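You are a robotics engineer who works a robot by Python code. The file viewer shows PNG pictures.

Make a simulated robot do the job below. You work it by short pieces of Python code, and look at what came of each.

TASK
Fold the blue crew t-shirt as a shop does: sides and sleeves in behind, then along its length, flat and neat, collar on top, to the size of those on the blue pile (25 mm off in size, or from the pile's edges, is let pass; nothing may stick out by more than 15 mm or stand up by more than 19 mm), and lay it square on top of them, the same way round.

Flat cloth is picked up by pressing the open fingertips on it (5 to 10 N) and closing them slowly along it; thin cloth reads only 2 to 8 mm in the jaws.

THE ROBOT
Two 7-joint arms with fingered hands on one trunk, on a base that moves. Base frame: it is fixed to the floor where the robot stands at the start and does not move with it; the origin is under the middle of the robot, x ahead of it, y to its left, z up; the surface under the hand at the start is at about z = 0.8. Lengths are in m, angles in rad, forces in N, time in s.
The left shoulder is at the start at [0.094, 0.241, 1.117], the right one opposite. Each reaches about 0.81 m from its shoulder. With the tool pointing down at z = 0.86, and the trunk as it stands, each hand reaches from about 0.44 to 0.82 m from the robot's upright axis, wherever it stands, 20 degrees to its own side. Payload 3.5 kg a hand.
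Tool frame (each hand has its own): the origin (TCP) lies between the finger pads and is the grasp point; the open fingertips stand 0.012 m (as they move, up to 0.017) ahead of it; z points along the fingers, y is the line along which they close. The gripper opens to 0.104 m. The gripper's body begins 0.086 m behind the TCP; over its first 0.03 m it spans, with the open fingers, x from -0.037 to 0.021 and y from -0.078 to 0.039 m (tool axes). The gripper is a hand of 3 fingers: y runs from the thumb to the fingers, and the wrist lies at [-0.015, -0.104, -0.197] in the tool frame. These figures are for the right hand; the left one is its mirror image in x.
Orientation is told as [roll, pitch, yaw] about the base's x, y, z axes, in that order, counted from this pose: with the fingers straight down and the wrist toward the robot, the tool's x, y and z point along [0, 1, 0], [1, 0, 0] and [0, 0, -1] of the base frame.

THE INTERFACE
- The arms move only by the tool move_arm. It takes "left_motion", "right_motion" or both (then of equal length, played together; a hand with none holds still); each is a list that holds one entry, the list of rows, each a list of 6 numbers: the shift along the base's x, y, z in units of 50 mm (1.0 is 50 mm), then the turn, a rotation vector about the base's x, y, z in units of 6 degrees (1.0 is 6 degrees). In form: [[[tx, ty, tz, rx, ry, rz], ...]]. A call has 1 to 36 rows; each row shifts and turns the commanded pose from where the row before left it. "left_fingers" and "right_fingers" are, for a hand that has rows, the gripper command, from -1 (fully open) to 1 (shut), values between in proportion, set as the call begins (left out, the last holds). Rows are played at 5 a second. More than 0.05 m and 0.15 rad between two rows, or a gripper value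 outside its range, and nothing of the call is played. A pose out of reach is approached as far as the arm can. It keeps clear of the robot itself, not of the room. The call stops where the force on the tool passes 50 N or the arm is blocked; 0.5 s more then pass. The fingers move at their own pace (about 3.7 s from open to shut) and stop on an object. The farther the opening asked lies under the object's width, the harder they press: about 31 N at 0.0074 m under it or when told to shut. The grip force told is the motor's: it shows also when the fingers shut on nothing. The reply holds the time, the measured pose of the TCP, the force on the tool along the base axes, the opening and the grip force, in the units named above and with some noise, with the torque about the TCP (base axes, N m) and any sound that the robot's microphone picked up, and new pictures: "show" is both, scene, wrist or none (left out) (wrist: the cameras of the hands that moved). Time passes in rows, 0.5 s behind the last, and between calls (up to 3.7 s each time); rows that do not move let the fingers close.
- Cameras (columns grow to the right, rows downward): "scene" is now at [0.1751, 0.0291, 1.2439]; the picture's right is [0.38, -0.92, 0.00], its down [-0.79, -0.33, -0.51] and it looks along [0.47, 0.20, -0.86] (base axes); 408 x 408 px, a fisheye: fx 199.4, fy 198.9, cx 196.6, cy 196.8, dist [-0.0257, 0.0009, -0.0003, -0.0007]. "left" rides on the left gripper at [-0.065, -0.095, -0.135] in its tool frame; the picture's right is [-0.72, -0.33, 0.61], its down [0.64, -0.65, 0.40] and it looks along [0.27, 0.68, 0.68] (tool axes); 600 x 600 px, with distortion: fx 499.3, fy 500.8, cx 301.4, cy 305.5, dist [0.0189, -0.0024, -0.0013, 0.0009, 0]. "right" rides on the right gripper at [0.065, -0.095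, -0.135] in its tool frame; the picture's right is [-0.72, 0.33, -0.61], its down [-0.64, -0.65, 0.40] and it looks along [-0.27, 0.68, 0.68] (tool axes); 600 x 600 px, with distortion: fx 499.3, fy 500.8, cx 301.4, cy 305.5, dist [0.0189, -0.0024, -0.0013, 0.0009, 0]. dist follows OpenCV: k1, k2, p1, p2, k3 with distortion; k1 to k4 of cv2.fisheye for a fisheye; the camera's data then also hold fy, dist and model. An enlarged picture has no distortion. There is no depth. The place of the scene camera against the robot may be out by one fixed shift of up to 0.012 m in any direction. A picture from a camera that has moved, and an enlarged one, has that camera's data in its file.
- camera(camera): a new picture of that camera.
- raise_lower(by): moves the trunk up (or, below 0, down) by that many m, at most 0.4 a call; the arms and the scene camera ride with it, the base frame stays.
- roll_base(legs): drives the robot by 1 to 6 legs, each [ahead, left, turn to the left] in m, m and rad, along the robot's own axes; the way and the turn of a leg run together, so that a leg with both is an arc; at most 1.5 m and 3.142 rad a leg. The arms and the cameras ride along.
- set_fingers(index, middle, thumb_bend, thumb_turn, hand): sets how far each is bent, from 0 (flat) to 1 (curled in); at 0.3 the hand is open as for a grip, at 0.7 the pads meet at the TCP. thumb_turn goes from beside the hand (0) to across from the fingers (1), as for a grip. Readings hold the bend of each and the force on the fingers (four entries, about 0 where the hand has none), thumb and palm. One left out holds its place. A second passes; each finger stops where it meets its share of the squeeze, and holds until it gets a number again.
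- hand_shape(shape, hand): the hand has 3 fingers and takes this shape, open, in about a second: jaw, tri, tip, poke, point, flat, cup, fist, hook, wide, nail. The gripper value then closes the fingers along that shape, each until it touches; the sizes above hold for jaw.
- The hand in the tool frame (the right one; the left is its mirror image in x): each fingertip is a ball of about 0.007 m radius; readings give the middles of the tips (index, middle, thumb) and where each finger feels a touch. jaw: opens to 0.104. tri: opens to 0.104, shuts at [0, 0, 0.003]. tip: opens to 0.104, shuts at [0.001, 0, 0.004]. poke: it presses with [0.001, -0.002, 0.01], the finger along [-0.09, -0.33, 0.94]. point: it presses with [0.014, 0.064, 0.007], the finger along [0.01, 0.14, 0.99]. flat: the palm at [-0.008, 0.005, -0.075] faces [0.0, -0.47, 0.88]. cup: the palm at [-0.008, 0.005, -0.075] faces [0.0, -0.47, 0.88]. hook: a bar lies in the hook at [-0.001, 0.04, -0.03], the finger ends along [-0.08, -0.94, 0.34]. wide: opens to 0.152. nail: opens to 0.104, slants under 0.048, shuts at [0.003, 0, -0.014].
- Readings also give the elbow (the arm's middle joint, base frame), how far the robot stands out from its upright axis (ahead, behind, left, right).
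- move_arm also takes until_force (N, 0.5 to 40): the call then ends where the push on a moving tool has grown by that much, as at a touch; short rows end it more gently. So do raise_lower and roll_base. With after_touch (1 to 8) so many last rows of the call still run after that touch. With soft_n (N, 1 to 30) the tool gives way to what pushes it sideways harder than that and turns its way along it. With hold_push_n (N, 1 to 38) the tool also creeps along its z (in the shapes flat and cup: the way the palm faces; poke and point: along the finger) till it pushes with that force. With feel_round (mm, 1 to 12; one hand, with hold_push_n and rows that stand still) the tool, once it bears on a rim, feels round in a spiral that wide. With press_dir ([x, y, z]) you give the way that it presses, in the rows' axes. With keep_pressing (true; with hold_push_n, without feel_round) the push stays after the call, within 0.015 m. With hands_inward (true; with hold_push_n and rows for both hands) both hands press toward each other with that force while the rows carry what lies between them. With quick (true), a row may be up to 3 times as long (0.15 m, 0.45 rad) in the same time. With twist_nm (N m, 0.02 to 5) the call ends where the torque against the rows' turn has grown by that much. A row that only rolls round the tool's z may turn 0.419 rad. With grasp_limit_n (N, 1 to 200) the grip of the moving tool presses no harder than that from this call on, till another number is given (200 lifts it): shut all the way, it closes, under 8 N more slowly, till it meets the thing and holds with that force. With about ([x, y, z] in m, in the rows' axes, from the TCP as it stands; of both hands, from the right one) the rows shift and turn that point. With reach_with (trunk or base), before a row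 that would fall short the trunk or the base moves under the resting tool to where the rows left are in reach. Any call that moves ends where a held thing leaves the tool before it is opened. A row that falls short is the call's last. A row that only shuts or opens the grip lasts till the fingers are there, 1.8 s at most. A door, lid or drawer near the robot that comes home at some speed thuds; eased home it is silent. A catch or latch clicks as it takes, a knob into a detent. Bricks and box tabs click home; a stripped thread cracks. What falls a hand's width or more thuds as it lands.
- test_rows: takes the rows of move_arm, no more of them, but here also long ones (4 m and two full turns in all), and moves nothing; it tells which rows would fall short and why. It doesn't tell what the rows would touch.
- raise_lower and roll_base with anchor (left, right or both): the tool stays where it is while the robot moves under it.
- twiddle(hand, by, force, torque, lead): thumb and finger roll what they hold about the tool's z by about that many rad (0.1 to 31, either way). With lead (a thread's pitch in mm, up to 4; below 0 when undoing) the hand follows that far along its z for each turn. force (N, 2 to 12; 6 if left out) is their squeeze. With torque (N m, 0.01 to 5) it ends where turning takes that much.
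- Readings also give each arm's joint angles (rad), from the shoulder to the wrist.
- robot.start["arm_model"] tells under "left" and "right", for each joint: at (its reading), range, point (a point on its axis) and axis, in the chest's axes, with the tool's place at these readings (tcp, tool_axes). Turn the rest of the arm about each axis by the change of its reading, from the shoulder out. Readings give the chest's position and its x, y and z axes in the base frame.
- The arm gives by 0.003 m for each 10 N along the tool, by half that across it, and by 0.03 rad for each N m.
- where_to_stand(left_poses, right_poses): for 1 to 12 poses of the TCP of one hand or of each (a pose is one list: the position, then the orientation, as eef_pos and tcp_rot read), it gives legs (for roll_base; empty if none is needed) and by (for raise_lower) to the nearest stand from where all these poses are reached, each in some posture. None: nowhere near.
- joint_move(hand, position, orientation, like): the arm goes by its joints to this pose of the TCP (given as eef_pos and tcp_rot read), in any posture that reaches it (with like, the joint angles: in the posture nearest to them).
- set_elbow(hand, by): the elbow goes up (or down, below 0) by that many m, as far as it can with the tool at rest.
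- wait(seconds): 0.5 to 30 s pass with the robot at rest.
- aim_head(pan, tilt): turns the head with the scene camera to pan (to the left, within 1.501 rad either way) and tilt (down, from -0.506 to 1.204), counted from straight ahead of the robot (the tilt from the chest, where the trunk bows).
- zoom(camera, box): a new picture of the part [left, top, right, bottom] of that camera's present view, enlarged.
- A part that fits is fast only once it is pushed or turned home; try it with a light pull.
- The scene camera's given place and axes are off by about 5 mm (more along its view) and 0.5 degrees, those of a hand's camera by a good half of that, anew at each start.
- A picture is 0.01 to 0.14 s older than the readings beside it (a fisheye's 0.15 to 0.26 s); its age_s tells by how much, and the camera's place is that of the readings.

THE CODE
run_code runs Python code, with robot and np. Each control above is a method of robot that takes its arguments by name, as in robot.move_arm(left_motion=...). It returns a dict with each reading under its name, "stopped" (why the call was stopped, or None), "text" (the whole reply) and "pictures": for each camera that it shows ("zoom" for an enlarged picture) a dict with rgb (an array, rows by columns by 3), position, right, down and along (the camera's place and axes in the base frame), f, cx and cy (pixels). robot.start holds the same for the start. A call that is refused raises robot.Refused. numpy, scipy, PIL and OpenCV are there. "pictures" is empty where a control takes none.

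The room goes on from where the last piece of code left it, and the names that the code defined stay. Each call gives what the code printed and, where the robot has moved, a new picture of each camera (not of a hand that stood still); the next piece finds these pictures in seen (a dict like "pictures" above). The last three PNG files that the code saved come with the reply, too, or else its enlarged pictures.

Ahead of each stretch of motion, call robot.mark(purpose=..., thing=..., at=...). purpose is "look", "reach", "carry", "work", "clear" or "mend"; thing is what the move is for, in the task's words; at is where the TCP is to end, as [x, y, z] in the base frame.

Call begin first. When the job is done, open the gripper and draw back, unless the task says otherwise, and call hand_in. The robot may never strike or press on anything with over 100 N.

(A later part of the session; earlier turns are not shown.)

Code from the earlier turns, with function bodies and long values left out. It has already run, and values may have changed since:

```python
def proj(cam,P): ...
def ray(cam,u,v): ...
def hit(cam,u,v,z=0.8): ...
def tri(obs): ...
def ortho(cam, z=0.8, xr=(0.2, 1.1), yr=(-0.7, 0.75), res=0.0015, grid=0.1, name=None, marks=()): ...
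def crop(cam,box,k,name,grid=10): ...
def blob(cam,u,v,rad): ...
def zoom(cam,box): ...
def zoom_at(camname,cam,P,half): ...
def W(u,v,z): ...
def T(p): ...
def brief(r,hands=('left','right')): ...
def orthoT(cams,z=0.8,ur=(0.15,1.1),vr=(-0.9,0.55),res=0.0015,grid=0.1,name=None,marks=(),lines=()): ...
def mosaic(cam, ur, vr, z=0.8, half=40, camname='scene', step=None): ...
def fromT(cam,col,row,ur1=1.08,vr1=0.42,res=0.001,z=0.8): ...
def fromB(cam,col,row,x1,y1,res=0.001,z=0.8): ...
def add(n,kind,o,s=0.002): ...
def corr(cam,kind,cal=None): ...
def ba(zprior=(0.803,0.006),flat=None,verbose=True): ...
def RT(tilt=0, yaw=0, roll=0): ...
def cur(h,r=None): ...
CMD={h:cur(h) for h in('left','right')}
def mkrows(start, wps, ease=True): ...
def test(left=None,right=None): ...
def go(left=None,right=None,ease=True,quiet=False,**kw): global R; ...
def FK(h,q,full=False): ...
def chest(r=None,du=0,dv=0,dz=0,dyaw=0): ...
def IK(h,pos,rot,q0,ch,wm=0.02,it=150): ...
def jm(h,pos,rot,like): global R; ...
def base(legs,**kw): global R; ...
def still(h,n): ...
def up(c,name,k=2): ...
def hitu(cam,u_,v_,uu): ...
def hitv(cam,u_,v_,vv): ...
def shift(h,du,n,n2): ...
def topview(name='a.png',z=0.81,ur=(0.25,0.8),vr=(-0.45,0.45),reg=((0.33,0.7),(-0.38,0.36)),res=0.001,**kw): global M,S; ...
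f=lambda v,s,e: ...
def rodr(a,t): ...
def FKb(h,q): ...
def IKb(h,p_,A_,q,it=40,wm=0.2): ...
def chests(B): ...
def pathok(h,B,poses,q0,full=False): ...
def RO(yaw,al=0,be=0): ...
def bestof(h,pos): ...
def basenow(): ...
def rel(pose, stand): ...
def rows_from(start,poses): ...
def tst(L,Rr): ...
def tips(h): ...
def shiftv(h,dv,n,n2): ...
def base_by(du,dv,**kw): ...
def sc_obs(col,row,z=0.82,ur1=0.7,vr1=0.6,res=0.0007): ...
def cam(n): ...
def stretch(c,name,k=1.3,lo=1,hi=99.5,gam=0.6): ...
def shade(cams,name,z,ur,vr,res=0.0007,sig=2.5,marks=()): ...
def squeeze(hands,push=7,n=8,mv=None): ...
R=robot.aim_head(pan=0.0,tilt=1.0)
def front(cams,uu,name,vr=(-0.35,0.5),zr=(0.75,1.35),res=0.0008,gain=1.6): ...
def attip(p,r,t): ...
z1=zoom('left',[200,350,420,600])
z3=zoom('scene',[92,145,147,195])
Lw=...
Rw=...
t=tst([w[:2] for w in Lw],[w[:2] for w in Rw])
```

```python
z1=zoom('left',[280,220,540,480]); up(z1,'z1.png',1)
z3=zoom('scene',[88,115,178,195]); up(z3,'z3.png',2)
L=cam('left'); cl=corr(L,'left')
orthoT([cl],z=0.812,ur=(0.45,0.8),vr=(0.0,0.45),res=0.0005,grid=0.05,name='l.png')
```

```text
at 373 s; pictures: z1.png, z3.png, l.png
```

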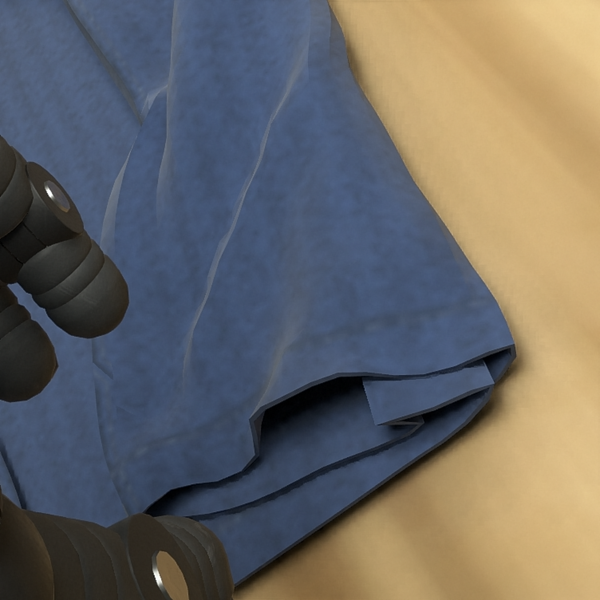

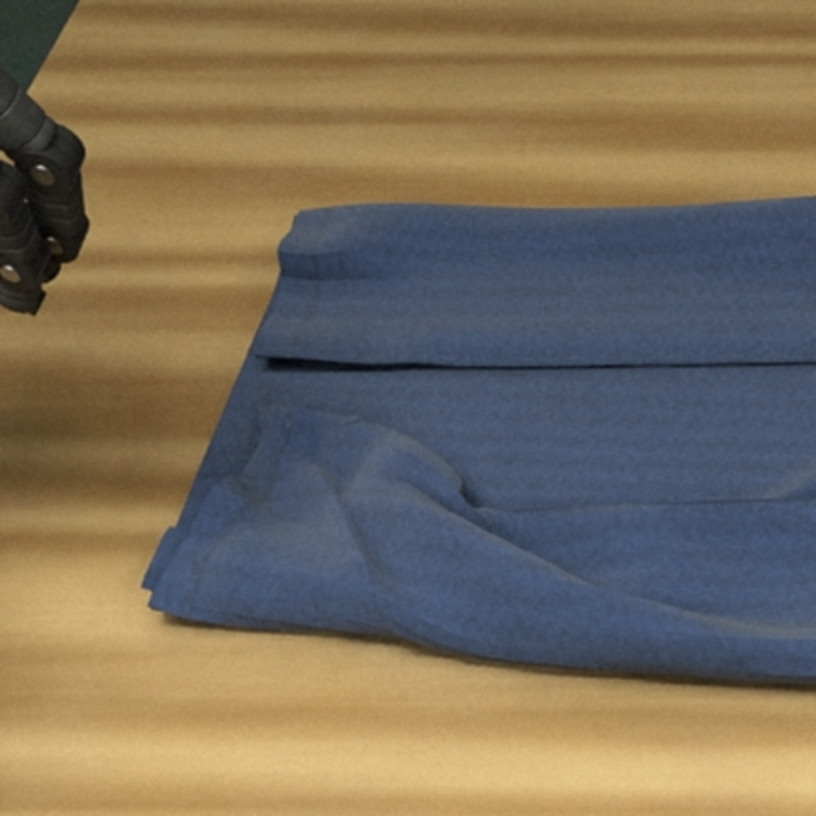

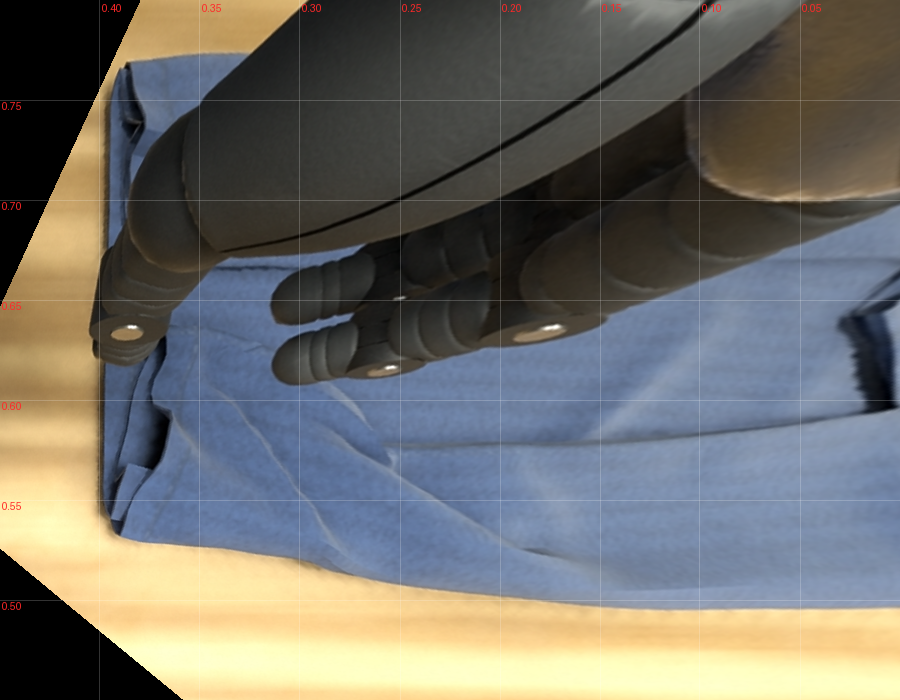

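```python
robot.mark(purpose='work',thing='blue crew t-shirt (slide it into reach)',at=[float(x) for x in W(0.385,0.27,0.816)])
Lw=[(W(0.553,0.29,0.88),RO(-90),9),(W(0.545,0.27,0.832),RO(-90),5)]
Rw=[(W(0.541,-0.16,0.885),RO(78),9),(W(0.535,-0.15,0.832),RO(90),5)]
t=tst([w[:2] for w in Lw]+[(W(0.385,0.27,0.816),RO(-90))],[w[:2] for w in Rw]+[(W(0.375,-0.15,0.816),RO(90))]); print(t)
if 'every row' in t:
    go(Lw,Rw,left_fingers=-0.8,right_fingers=-0.8,quiet=True)
    go(still('left',8),still('right',8),hold_push_n=5)
```

```text
every row is in reach
t 378.0 stopped None base [-0.0201, 0.0772, 0.28] chest [0.0476, 0.1023, 1.1198]
left T [0.5447 0.2704 0.8173] rot [-0.002, 0.003, -1.286] F [-0.3, -0.5, 2.9] w 0.0937 gf 0.2 ff [0.0, 0.0, 0.0, 0.1, 0.0, 0.0] elbow [0.319 0.514 1.037] q [1.407, 0.77, -1.318, 1.415, 1.869, -1.169, -1.077]
right T [ 0.5345 -0.151   0.8228] rot [0.0, -0.003, 1.855] F [0.8, -0.4, 1.4] w 0.0925 gf 1.4 ff [0.0, 0.1, 0.0, 0.0, 0.1, 0.0] elbow [ 0.296 -0.371  1.048] q [1.431, 0.876, -1.351, 1.421, 1.958, -1.194, -1.187]
["left joints allow a turn about the tool's z of: [2.094, -3.665]", "right joints allow a turn about the tool's z of: [3.665, -2.094]"]
at 378 s; pictures: scene, right, left
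```

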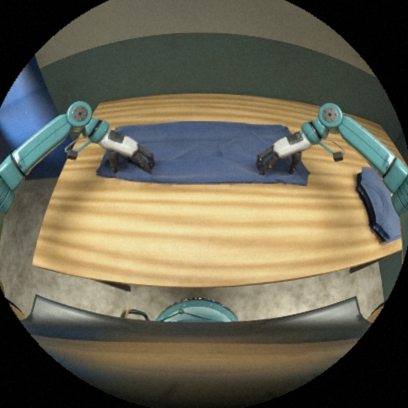

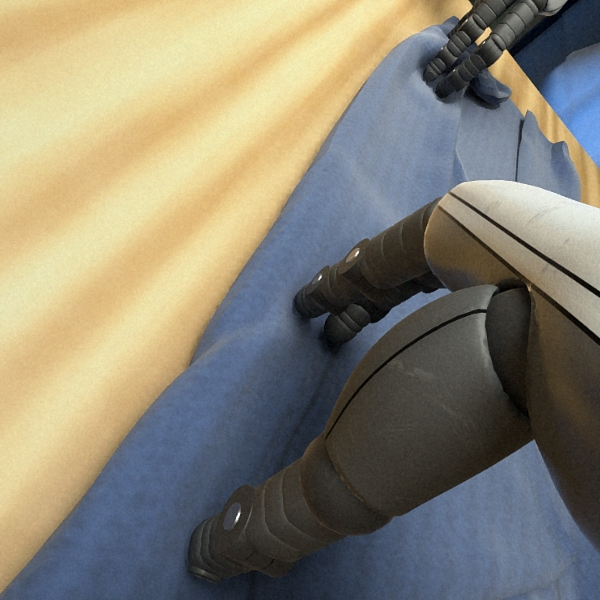

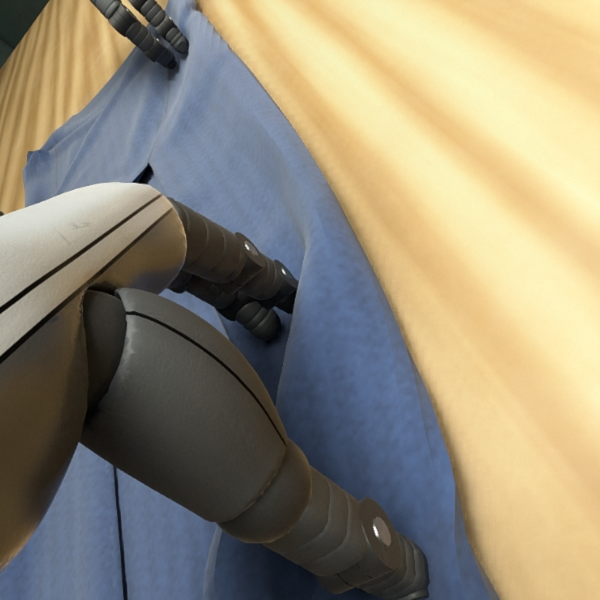

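```python
go(still('left',5),still('right',5),hold_push_n=5)
if R['left_ft_force'][2]>3.5 and R['right_ft_force'][2]>3.5 and not R['stopped']:
    go(shift('left',-0.16,18,1),shift('right',-0.16,18,1),hold_push_n=5)
    topview('a.png',z=0.81,ur=(0.25,0.75),vr=(-0.4,0.5),reg=((0.3,0.66),(-0.32,0.42)),res=0.0008)
```

```text
t 379.9 stopped None base [-0.0201, 0.0772, 0.28] chest [0.0473, 0.1023, 1.1199]
left T [0.5444 0.2702 0.8156] rot [-0.002, 0.002, -1.286] F [0.0, 0.1, 4.0] w 0.0949 gf 0.1 ff [0.0, 0.0, 0.0, 0.0, 0.0, 0.1] elbow [0.318 0.513 1.036] q [1.403, 0.768, -1.318, 1.412, 1.869, -1.168, -1.08]
right T [ 0.5349 -0.1505  0.8174] rot [-0.002, -0.005, 1.855] F [1.1, -0.6, 1.7] w 0.0914 gf 0.3 ff [0.1, 0.0, 0.0, 0.1, 0.0, 0.1] elbow [ 0.296 -0.369  1.046] q [1.419, 0.871, -1.349, 1.412, 1.955, -1.187, -1.197]
["left joints allow a turn about the tool's z of: [2.094, -3.665]", "right joints allow a turn about the tool's z of: [3.665, -2.094]"]
at 380 s; pictures: scene, right
```

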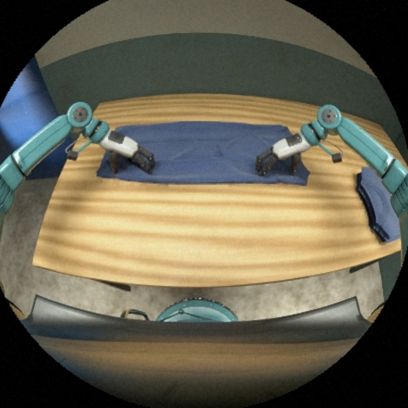

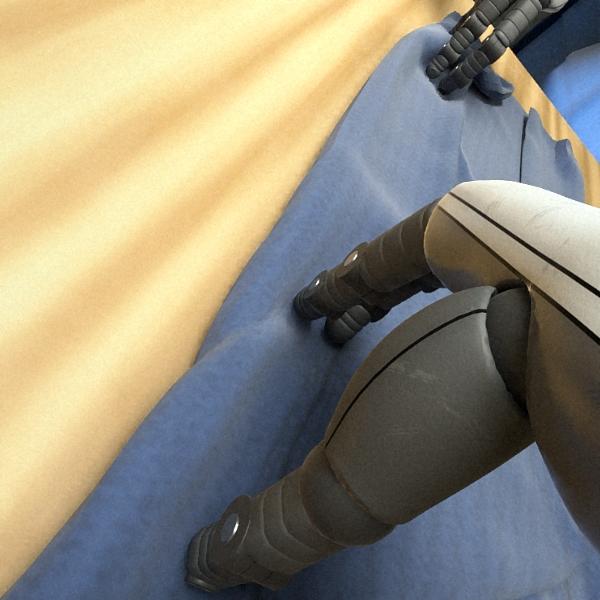

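```python
print(R['right_fingertips'],R['left_fingertips'])
go(still('left',5),still('right',5),hold_push_n=6)
print(R['right_fingertips'],R['left_fingertips'])
if R['left_ft_force'][2]>3.5 and R['right_ft_force'][2]>3.5 and not R['stopped']:
    go(shift('left',-0.16,18,1),shift('right',-0.16,18,1),hold_push_n=5)
    topview('a.png',z=0.81,ur=(0.25,0.75),vr=(-0.4,0.5),reg=((0.3,0.66),(-0.32,0.42)),res=0.0008)
```

```text
[[0.0067, 0.0495, 0.0054], [-0.0118, 0.0502, 0.0033], [-0.0013, -0.0533, 0.0026]] [[-0.0058, 0.0537, 0.0044], [0.0113, 0.0541, 0.0041], [0.0007, -0.055, 0.0037]]
t 381.6 stopped None base [-0.0201, 0.0772, 0.28] chest [0.0469, 0.1022, 1.1199]
left T [0.5438 0.2701 0.8155] rot [0.002, 0.002, -1.284] F [0.0, 0.7, 6.6] w 0.0926 gf 1.5 ff [0.0, 0.0, 0.0, 0.1, 0.0, 0.0] elbow [0.318 0.514 1.035] q [1.401, 0.77, -1.318, 1.417, 1.866, -1.164, -1.079]
right T [ 0.5346 -0.1503  0.8157] rot [-0.002, -0.009, 1.853] F [1.5, -1.2, 5.9] w 0.0914 gf 1.1 ff [0.0, 0.0, 0.0, 0.1, 0.0, 0.1] elbow [ 0.295 -0.369  1.044] q [1.414, 0.871, -1.347, 1.408, 1.957, -1.183, -1.203]
["left joints allow a turn about the tool's z of: [2.094, -3.665]", "right joints allow a turn about the tool's z of: [3.665, -2.094]"]
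[[0.0067, 0.0495, 0.0054], [-0.0118, 0.0502, 0.0033], [-0.0013, -0.0533, 0.0026]] [[-0.0058, 0.052, 0.0047], [0.0109, 0.0516, 0.0046], [0.0, -0.05, 0.0047]]
t 385.6 stopped None base [-0.0201, 0.0772, 0.28] chest [0.0475, 0.1023, 1.1198]
left T [0.3852 0.2702 0.8153] rot [0.003, -0.002, -1.285] F [1.7, 0.3, 4.5] w 0.0929 gf 0.8 ff [0.0, 0.1, 0.1, 0.0, 0.1, 0.0] elbow [0.225 0.591 1.047] q [1.239, 1.162, -1.323, 2.157, 1.672, -0.955, -0.735]
right T [ 0.376  -0.1497  0.8154] rot [-0.003, -0.009, 1.853] F [2.8, -0.1, 5.6] w 0.0914 gf 0.5 ff [0.0, 0.0, 0.0, 0.0, 0.0, 0.0] elbow [ 0.186 -0.44   1.067] q [1.243, 1.304, -1.344, 2.136, 1.819, -0.949, -0.944]
["left joints allow a turn about the tool's z of: [3.142, -0.873]", "right joints allow a turn about the tool's z of: [0.873, -2.967]"]
at 386 s; pictures: scene, right, left, a.png
```

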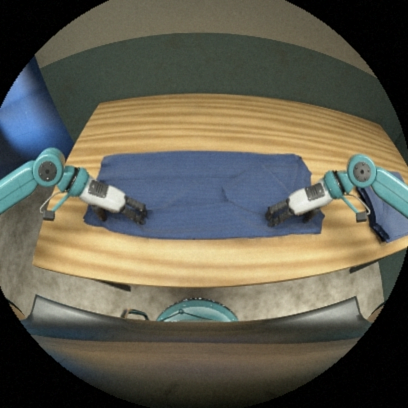

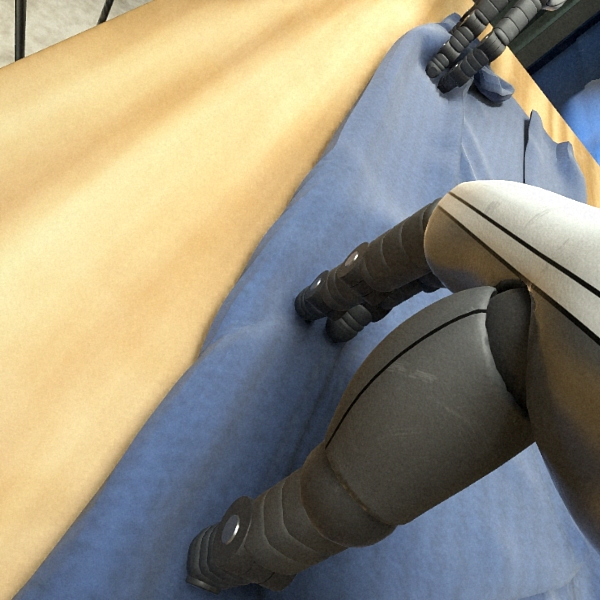

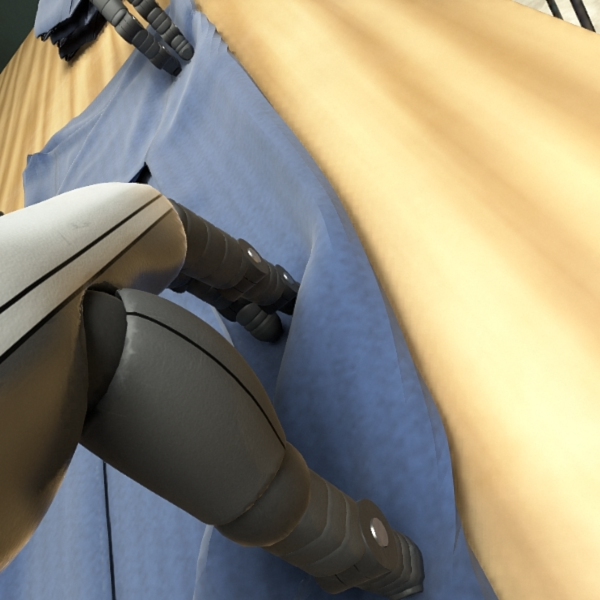

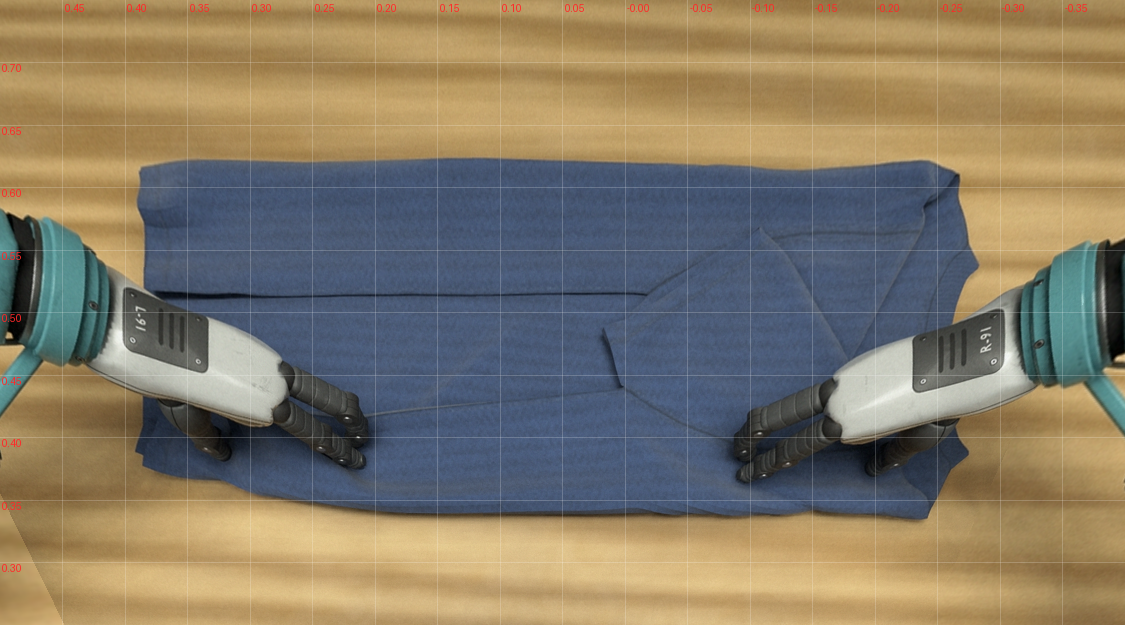

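```python
robot.mark(purpose='reach',thing='hem of the blue crew t-shirt',at=[float(x) for x in W(0.405,0.345,0.816)])
Lw=[(W(0.385,0.27,0.86),RO(-90),3),(W(0.40,0.275,0.91),RO(-90),9)]
Rw=[(W(0.376,-0.15,0.86),RO(90),3),(W(0.53,0.10,0.93),RO(90),9)]
print(tst([w[:2] for w in Lw],[w[:2] for w in Rw]))
go(Lw,Rw,quiet=True)
base_by(-0.008,0.068,square=True)
b,hd=basenow(); print(T(b),np.degrees(hd))
topview('a.png',z=0.81,ur=(0.25,0.75),vr=(-0.4,0.5),reg=((0.3,0.66),(-0.32,0.42)),res=0.0008)
```

```text
every row is in reach
t 389.8 stopped None base [-0.0484, 0.1465, 0.287] chest [0.0222, 0.1628, 1.1197]
left T [0.3909 0.3411 0.907 ] rot [-0.002, 0.002, -1.283] F [-0.4, -0.4, 0.2] w 0.0959 gf 0.0 ff [0.0, 0.0, 0.1, 0.1, 0.1, 0.0] elbow [0.225 0.657 1.074] q [1.408, 1.164, -1.18, 2.162, 1.857, -1.162, -0.658]
right T [0.5213 0.1663 0.9283] rot [0.003, 0.009, 1.859] F [-0.3, -0.7, 0.4] w 0.0958 gf 0.0 ff [0.0, 0.0, 0.1, 0.1, 0.0, 0.0] elbow [ 0.379 -0.162  1.081] q [1.635, 0.33, -1.318, 1.424, 1.726, -1.199, -0.545]
[-0.00699974  0.15010028  0.        ] 16.24209945985144
at 390 s; pictures: scene, right, left, a.png
```

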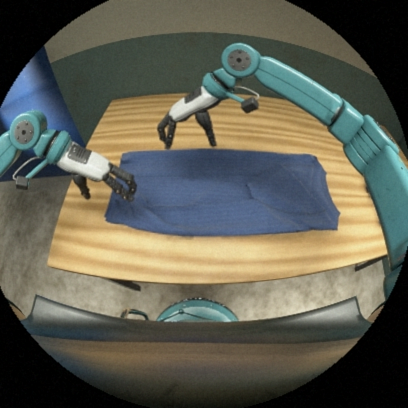

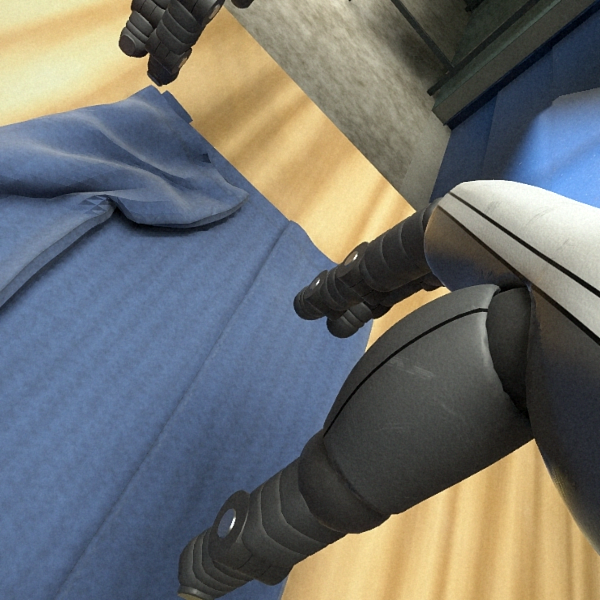

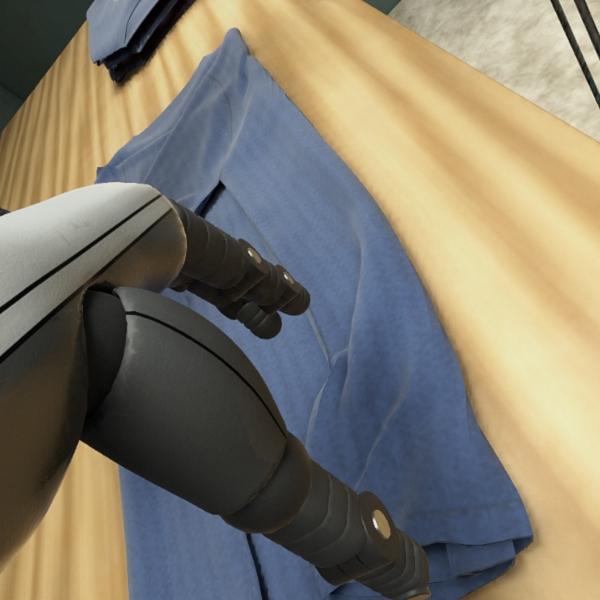

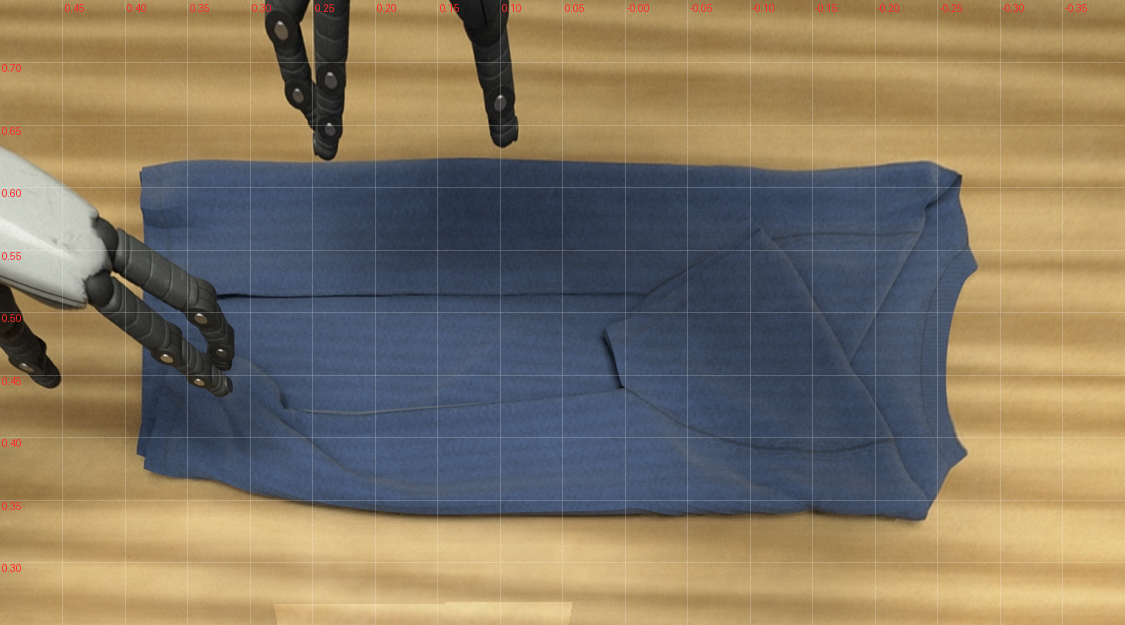

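```python
Lw=[(W(0.415,0.338,0.885),RO(-90),5),(W(0.432,0.337,0.858),RO(-90),5)]
Rw=[(W(0.567,0.29,0.90),RO(90),5),(W(0.58,0.342,0.855),RO(90),5)]
t=tst([w[:2] for w in Lw]+[(W(0.44,0.337,0.816),RO(-90)),(W(0.39,0.34,0.816),RO(-90))],[w[:2] for w in Rw]+[(W(0.58,0.342,0.815),RO(90)),(W(0.58,0.342,0.815),RO(90))]); print(t)
if 'every row' in t:
    go(Lw,Rw,left_fingers=-0.05,right_fingers=-0.05)
    L=cam('left'); Rr=cam('right'); cl=corr(L,'left'); cr=corr(Rr,'right')
    tl=tips('left'); tr=tips('right'); print(tl,tr)
    orthoT([cl],z=0.812,ur=(0.32,0.55),vr=(0.2,0.43),res=0.0004,grid=0.02,name='l.png',marks=tl)
    orthoT([cr],z=0.81,ur=(0.35,0.66),vr=(0.2,0.43),res=0.0004,grid=0.02,name='r.png',marks=tr+tl)
```

```text
right hand would fall short: row 2, 3, 4 (row 2: joint 2 at its end (1 is at the shoulder); short by 0.041 m and 0.0 rad; the last pose is in reach with the trunk moved b
at 390 s; pictures: scene
```

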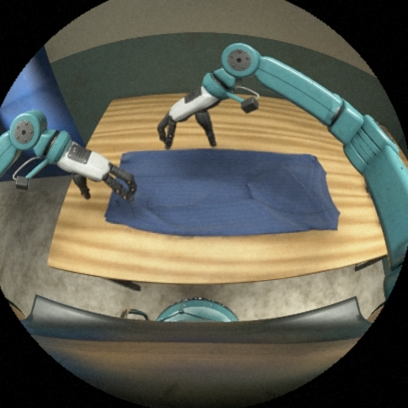

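```python
def seqtest(L,Rr,stand):
    return tst([rel(p,stand) for p in L],[rel(p,stand) for p in Rr])
Lp=[(W(0.432,0.337,0.858),RO(-90)),(W(0.44,0.337,0.816),RO(-90)),(W(0.39,0.32,0.816),RO(-90)),(W(0.39,0.30,0.92),RO(-90)),(W(0.39,0.22,1.02),RO(-90,5)),(W(0.39,0.16,1.04),RO(-90,10))]
Rp=[(W(0.58,0.342,0.855),RO(90)),(W(0.58,0.342,0.815),RO(90)),(W(0.58,0.32,0.815),RO(90)),(W(0.58,0.30,0.92),RO(90)),(W(0.58,0.22,1.02),RO(90,5)),(W(0.58,0.16,1.04),RO(90,10))]
for st in [(-0.007,0.20,0),(-0.007,0.215,0),(-0.007,0.23,0)]:
    print(st,seqtest(Lp,Rp,st))
Lp=[(W(0.385,-0.02,1.04),RO(-90,10)),(W(0.385,-0.12,0.96),RO(-90,22)),(W(0.385,-0.175,0.85),RO(-90,32)),(W(0.385,-0.21,0.84),RO(-90,0)),(W(0.385,-0.28,0.84),RO(-90,-15))]
Rp=[(W(0.575,-0.02,1.04),RO(90,10)),(W(0.575,-0.12,0.96),RO(90,22)),(W(0.575,-0.175,0.85),RO(90,32)),(W(0.575,-0.21,0.84),RO(90,0)),(W(0.575,-0.28,0.84),RO(90,-15))]
for st in [(-0.007,0.0,0),(-0.007,-0.05,0),(-0.007,-0.1,0),(-0.007,-0.15,0),(-0.03,-0.15,0),(-0.007,-0.2,0)]:
    print(st,seqtest(Lp,Rp,st))
```

```text
(-0.007, 0.2, 0) right hand would fall short: row 2 (row 2: the arm is stretched; short by 0.03 m and 0.0 rad; another posture of the arm reaches the last pose; with reach_with the robot 
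(-0.007, 0.215, 0) every row is in reach
(-0.007, 0.23, 0) every row is in reach
(-0.007, 0.0, 0) left hand would fall short: row 3 (row 3: joint 2 at its end (1 is at the shoulder); short by 0.012 m and 0.017 rad; another posture of the arm reaches the last pose; wit
(-0.007, -0.05, 0) every row is in reach
(-0.007, -0.1, 0) every row is in reach
(-0.007, -0.15, 0) every row is in reach
(-0.03, -0.15, 0) every row is in reach
(-0.007, -0.2, 0) every row is in reach
at 390 s; pictures: scene
```

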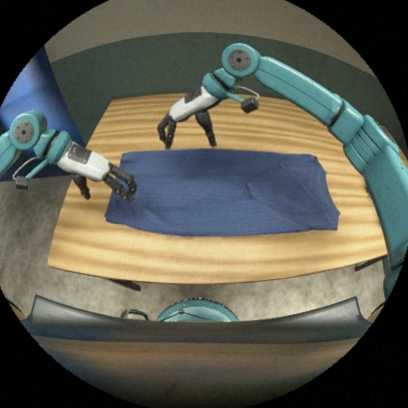

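```python
base_by(0.0,0.08)
b,hd=basenow(); print(T(b),np.degrees(hd))
Lw=[(W(0.415,0.37,0.89),RO(-90),5),(W(0.432,0.337,0.858),RO(-90),5)]
Rw=[(W(0.567,0.31,0.90),RO(90),5),(W(0.58,0.342,0.855),RO(90),5)]
t=tst([w[:2] for w in Lw]+[(W(0.44,0.337,0.816),RO(-90)),(W(0.39,0.34,0.816),RO(-90))],[w[:2] for w in Rw]+[(W(0.58,0.342,0.815),RO(90)),(W(0.58,0.342,0.815),RO(90))]); print(t)
if 'every row' in t:
    go(Lw,Rw,left_fingers=-0.05,right_fingers=-0.05)
    L=cam('left'); Rr=cam('right'); cl=corr(L,'left'); cr=corr(Rr,'right')
    tl=tips('left'); tr=tips('right'); print(tl,tr)
    orthoT([cl],z=0.812,ur=(0.32,0.55),vr=(0.2,0.43),res=0.0004,grid=0.02,name='l.png',marks=tl)
    orthoT([cr],z=0.81,ur=(0.35,0.66),vr=(0.2,0.43),res=0.0004,grid=0.02,name='r.png',marks=tr+tl)
```

```text
t 391.3 stopped None base [-0.0691, 0.2222, 0.286] chest [-0.0003, 0.2395, 1.1198]
left T [0.3905 0.4218 0.907 ] rot [-0.002, 0.002, -1.281] F [-0.1, 0.2, -0.5] w 0.0959 gf 0.1 ff [0.0, 0.1, 0.1, 0.0, 0.1, 0.1] elbow [0.224 0.738 1.074] q [1.408, 1.164, -1.18, 2.162, 1.859, -1.162, -0.658]
right T [0.5213 0.2471 0.9283] rot [0.003, 0.009, 1.86] F [0.2, -0.4, 0.6] w 0.0958 gf 0.2 ff [0.1, 0.1, 0.0, 0.0, 0.1, 0.0] elbow [ 0.379 -0.082  1.081] q [1.635, 0.33, -1.318, 1.424, 1.726, -1.199, -0.545]
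[-0.00706822  0.22987784  0.        ] 16.361733129456614
every row is in reach
t 393.8 stopped None base [-0.0692, 0.2226, 0.286] chest [-0.0004, 0.2401, 1.1197]
left T [0.4322 0.3371 0.8577] rot [-0.002, 0.002, -1.281] F [-0.4, -0.1, -0.6] w 0.0551 gf 0.0 ff [0.0, 0.1, 0.0, 0.0, 0.0, 0.0] elbow [0.295 0.675 1.035] q [1.375, 0.831, -1.274, 1.979, 1.632, -1.098, -0.531]
right T [0.5803 0.3424 0.855 ] rot [-0.002, 0.0, 1.854] F [0.8, -0.2, 0.6] w 0.0539 gf 0.0 ff [0.0, 0.0, 0.0, 0.0, 0.0, 0.0] elbow [0.378 0.062 1.071] q [1.616, -0.147, -1.452, 0.637, 1.861, -1.091, -0.925]
["left joints allow a turn about the tool's z of: [2.793, -2.967]", "right joints allow a turn about the tool's z of: [1.222, 0.0]"]
[array([0.42654418, 0.30282922, 0.85384322]), array([0.44355159, 0.30132033, 0.85340602]), array([0.43187643, 0.37265558, 0.85537141])] [array([0.57397498, 0.3764932 , 0.85038721]), array([0.59087365, 0.37687148, 0.85132101]), array([0.5804822 , 0.30678478, 0.85200041])]
at 394 s; pictures: scene, right, left, l.png, r.png
```

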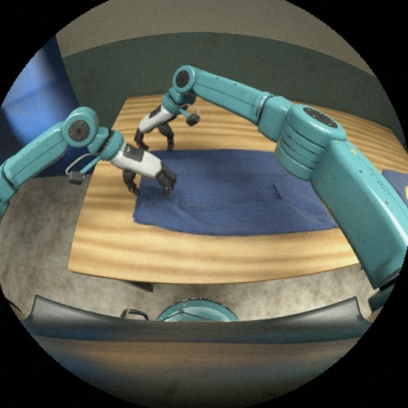

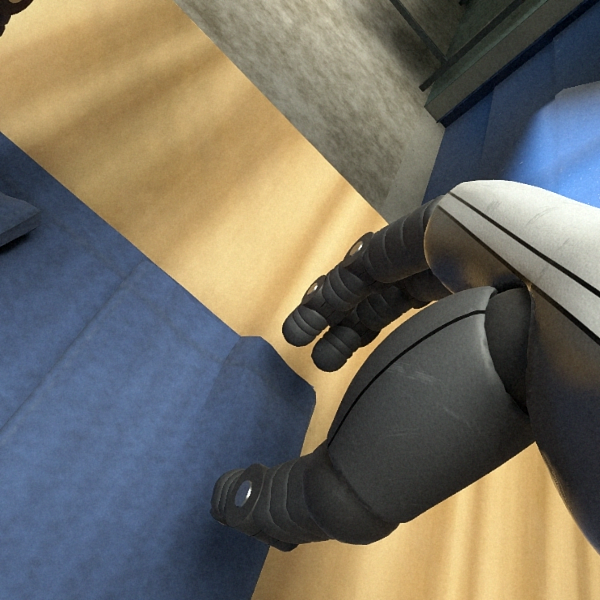

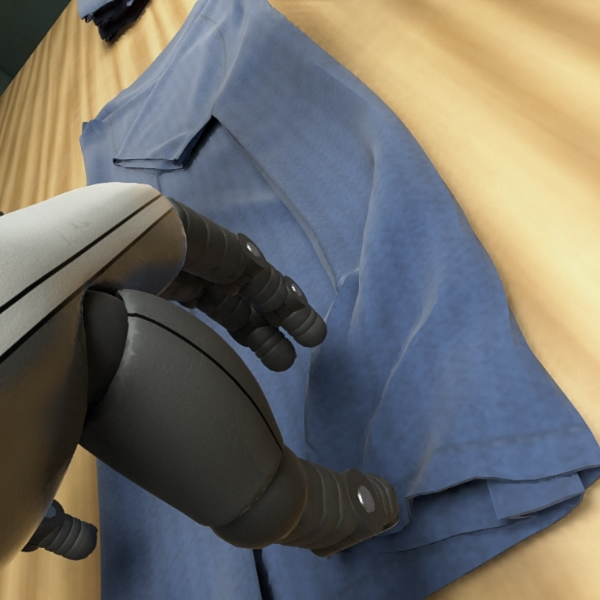

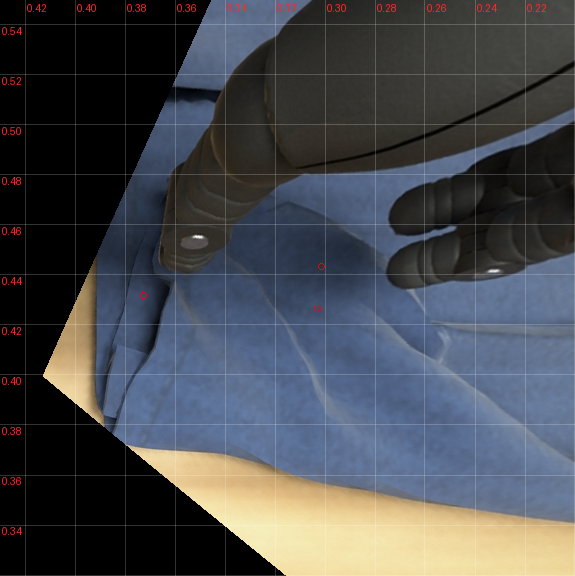

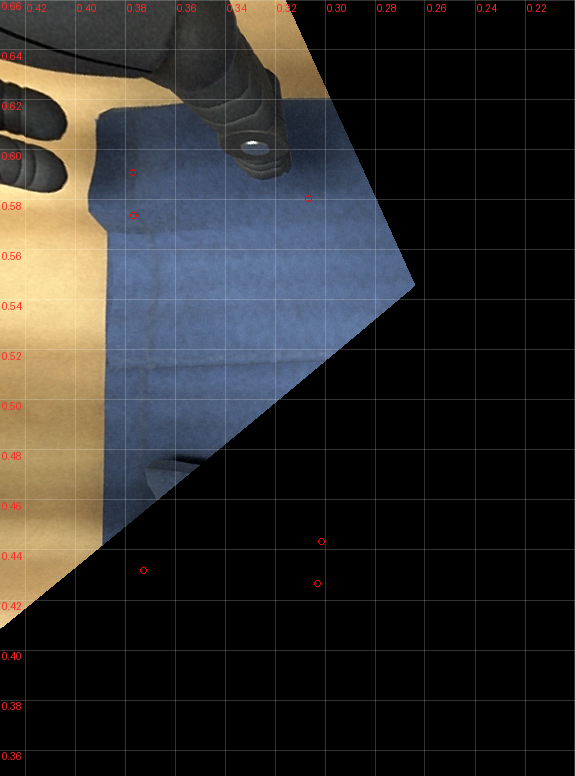

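```python
robot.mark(purpose='work',thing='near hem corner of the blue crew t-shirt',at=[float(x) for x in W(0.395,0.338,0.816)])
go([(W(0.441,0.329,0.822),RO(-90),5)],[(W(0.578,0.340,0.821),RO(90),5)],quiet=True)
go(None,still('right',6),hold_push_n=7,keep_pressing=True)
go(still('left',5),None,hold_push_n=3.5)
p=CMD['left'][0]+W(-0.046,0.008,0)
go([(p,CMD['left'][1],9)],None,hold_push_n=3)
L=cam('left'); cl=corr(L,'left'); tl=tips('left')
orthoT([cl],z=0.812,ur=(0.30,0.55),vr=(0.1,0.43),res=0.0004,grid=0.02,name='l.png',marks=tl)
topview('a.png',z=0.81,ur=(0.25,0.75),vr=(-0.1,0.5),reg=((0.3,0.66),(-0.05,0.42)),res=0.0006)
```

```text
t 397.0 stopped None base [-0.0693, 0.2226, 0.286] chest [-0.0008, 0.2398, 1.1197]
right T [0.5785 0.3407 0.8157] rot [-0.003, -0.005, 1.852] F [1.0, -1.9, 6.7] w 0.0542 gf 0.0 ff [0.0, 0.1, 0.0, 0.0, 0.0, 0.1] elbow [0.372 0.067 1.049] q [1.539, -0.164, -1.443, 0.586, 1.833, -1.049, -0.99]
["right joints allow a turn about the tool's z of: [1.222, 0.0]"]
t 398.5 stopped None base [-0.0692, 0.2226, 0.286] chest [-0.001, 0.2398, 1.1198]
left T [0.4406 0.3293 0.816 ] rot [0.0, 0.0, -1.288] F [0.4, 0.3, 2.8] w 0.055 gf 0.2 ff [0.0, 0.0, 0.1, 0.0, 0.0, 0.1] elbow [0.297 0.664 1.015] q [1.302, 0.78, -1.307, 1.894, 1.578, -1.045, -0.6]
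["left joints allow a turn about the tool's z of: [1.571, -1.92]"]
t 400.8 stopped None base [-0.0693, 0.2226, 0.286] chest [-0.0009, 0.2398, 1.1197]
left T [0.3944 0.3377 0.8155] rot [0.002, -0.003, -1.284] F [1.2, 0.0, 2.4] w 0.0553 gf 0.0 ff [0.1, 0.0, 0.1, 0.0, 0.0, 0.0] elbow [0.273 0.688 1.015] q [1.253, 0.887, -1.312, 2.093, 1.499, -1.007, -0.492]
["left joints allow a turn about the tool's z of: [3.142, -1.745]"]
at 401 s; pictures: scene, right, left, l.png, a.png
```

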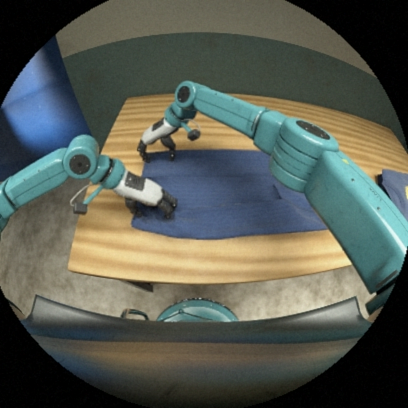

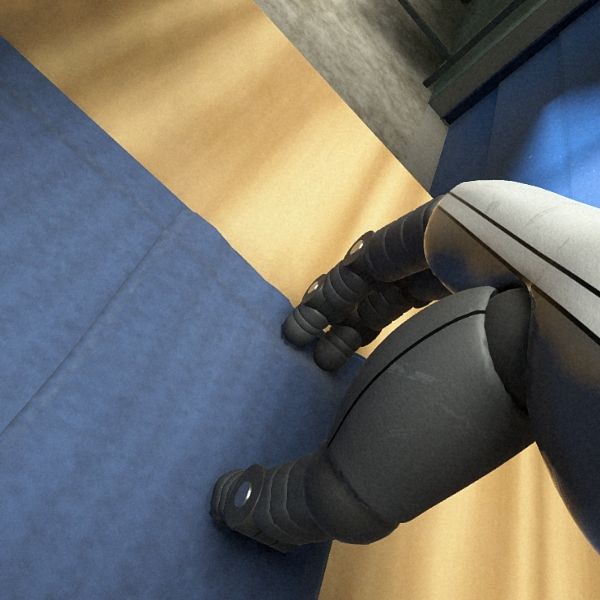

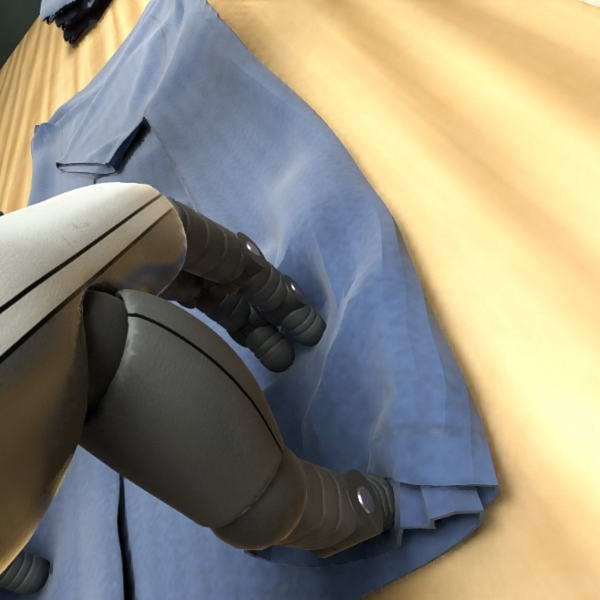

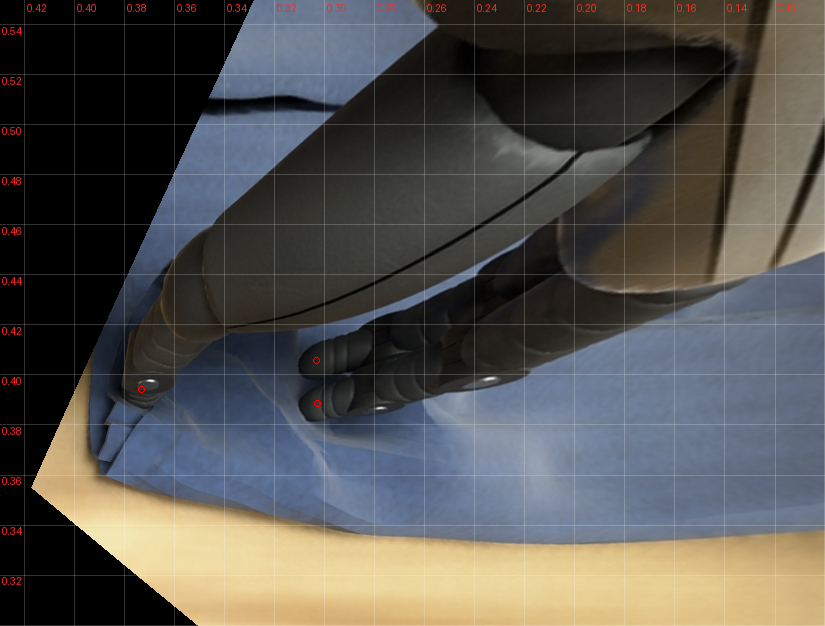

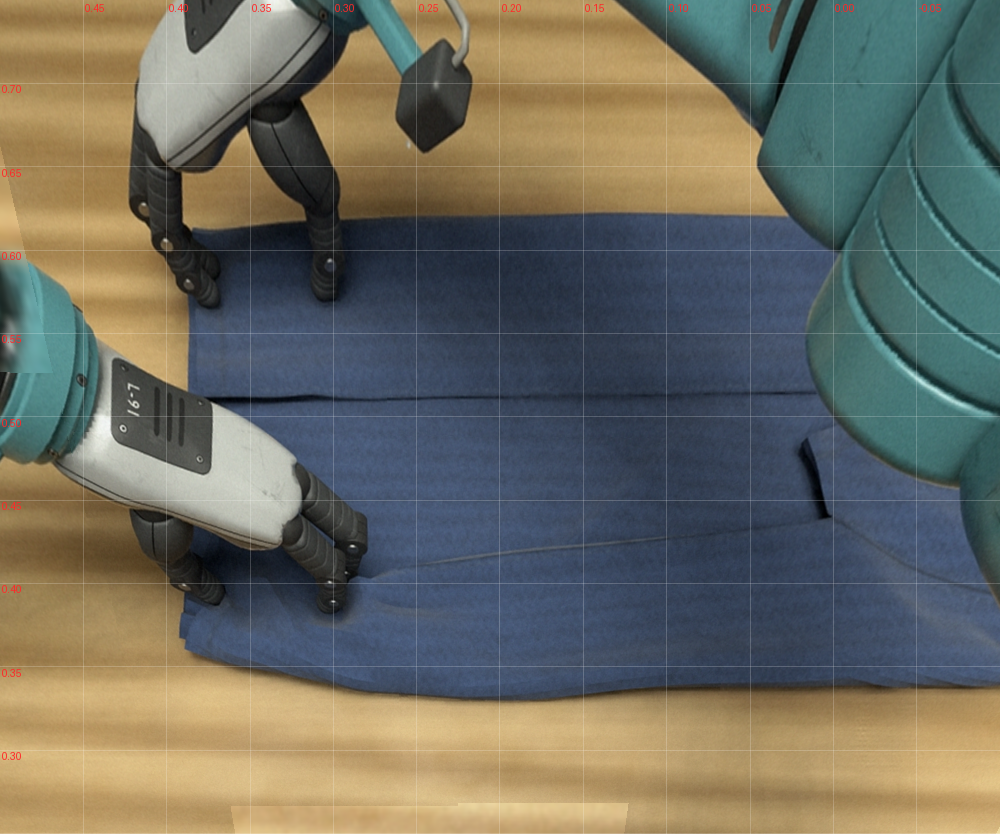

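```python
robot.mark(purpose='reach',thing='hem of the blue crew t-shirt',at=[float(x) for x in W(0.394,0.316,0.816)])
go(still('left',5),still('right',5),hold_push_n=8)
if not R['stopped']:
    squeeze(['left','right'],push=8,mv={'left':shiftv('left',-0.022,8,3),'right':shiftv('right',-0.022,8,3)})
```

```text
t 402.4 stopped None base [-0.0693, 0.2226, 0.286] chest [-0.0013, 0.2397, 1.1198]
left T [0.3945 0.337  0.8146] rot [0.004, -0.007, -1.285] F [0.8, 1.0, 7.6] w 0.0545 gf 0.2 ff [0.0, 0.0, 0.1, 0.1, 0.0, 0.0] elbow [0.273 0.687 1.015] q [1.25, 0.885, -1.312, 2.093, 1.497, -1.002, -0.494]
right T [0.5781 0.3411 0.8158] rot [-0.005, -0.005, 1.853] F [0.8, -0.8, 7.9] w 0.0548 gf 0.1 ff [0.0, 0.0, 0.0, 0.1, 0.1, 0.0] elbow [0.372 0.068 1.049] q [1.538, -0.164, -1.442, 0.585, 1.833, -1.049, -0.991]
["left joints allow a turn about the tool's z of: [3.142, -1.745]", "right joints allow a turn about the tool's z of: [1.92, 0.0]"]
t 405.1 stopped None base [-0.0692, 0.2225, 0.286] chest [-0.0012, 0.2396, 1.1197]
left T [0.3949 0.3146 0.8151] rot [0.004, -0.003, -1.286] F [0.8, 0.4, 6.1] w 0.0028 gf 30.8 ff [0.0, 0.0, 0.1, 0.0, 0.0, 0.0] elbow [0.287 0.671 1.009] q [1.258, 0.813, -1.321, 2.08, 1.449, -1.014, -0.426]
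right T [0.578  0.3193 0.8166] rot [-0.004, -0.002, 1.853] F [-0.5, -1.2, 7.4] w 0.0008 gf 30.9 ff [0.0, 0.0, 0.0, 0.0, 0.0, 0.0] elbow [0.377 0.04  1.046] q [1.532, -0.068, -1.442, 0.719, 1.813, -1.049, -0.948]
["left joints allow a turn about the tool's z of: [3.142, -1.745]", "right joints allow a turn about the tool's z of: [2.269, -0.175]"]
left [[-0.0059, 0.0055, 0.0041], [0.0111, 0.0045, 0.0037], [0.0005, -0.0142, 0.0035]]
right [[0.0061, 0.0069, 0.0042], [-0.0095, 0.0069, 0.0043], [0.0004, -0.0121, 0.0022]]
at 405 s; pictures: scene, right, left
```

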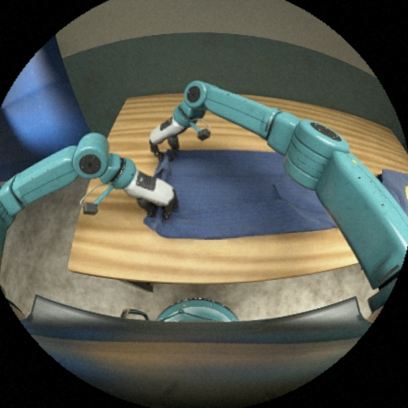

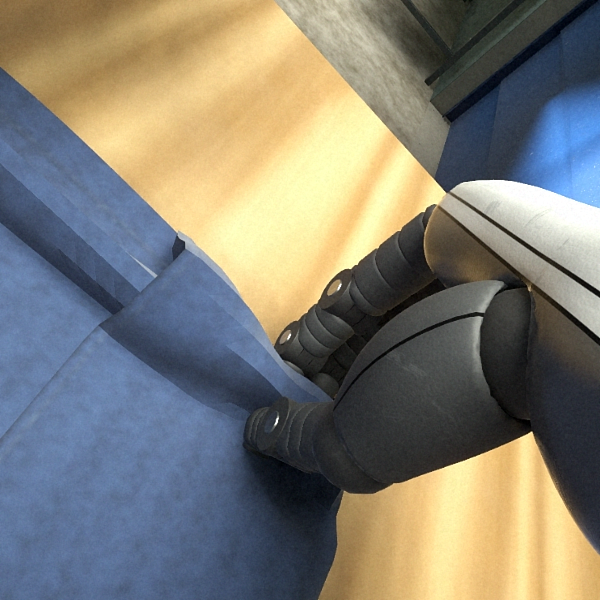

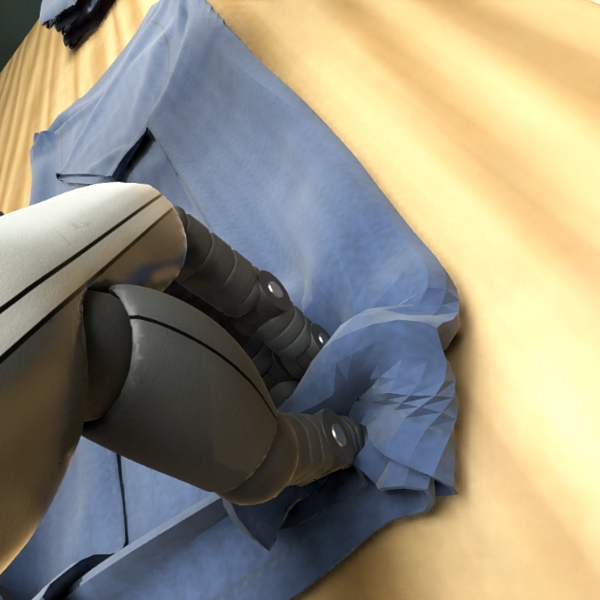

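```python
robot.mark(purpose='work',thing='hem half of the blue crew t-shirt',at=[float(x) for x in W(0.39,-0.165,0.845)])
Lw=[(W(0.394,0.303,0.868),RO(-90),4),(W(0.393,0.268,0.935),RO(-90),4),(W(0.393,0.225,0.982),RO(-90,4),4)]
Rw=[(W(0.578,0.306,0.868),RO(90),4),(W(0.578,0.269,0.935),RO(90),4),(W(0.578,0.225,0.982),RO(90,4),4)]
t=tst([w[:2] for w in Lw],[w[:2] for w in Rw]); print(t)
if 'every row' in t:
    go(Lw,Rw)
    print(T(R['left_ft_force']),T(R['right_ft_force']))
    z=zoom('scene',[110,90,350,270]); up(z,'z.png',2)
```

```text
every row is in reach
t 408.6 stopped None base [-0.0693, 0.2226, 0.286] chest [-0.0004, 0.2402, 1.1196]
left T [0.3932 0.2261 0.9794] rot [-0.007, 0.066, -1.29] F [-0.4, 0.8, -0.4] w 0.0 gf 31.5 ff [0.0, 0.0, 0.1, 0.0, 0.1, 0.1] elbow [0.368 0.579 1.093] q [1.663, 0.45, -1.208, 1.99, 1.635, -1.321, -0.047]
right T [0.5784 0.225  0.9783] rot [0.002, -0.07, 1.861] F [-0.6, -0.7, -0.6] w 0.0 gf 31.1 ff [0.0, 0.0, 0.0, 0.1, 0.0, 0.0] elbow [ 0.384 -0.069  1.112] q [1.742, 0.288, -1.3, 1.108, 1.923, -1.272, -0.798]
["left joints allow a turn about the tool's z of: [2.793, -3.316]", "right joints allow a turn about the tool's z of: [3.142, -0.524]"]
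[-0.15938875  0.88011092 -0.4       ] [-0.77234987 -0.50346368 -0.6       ]
at 409 s; pictures: scene, right, left, z.png
```

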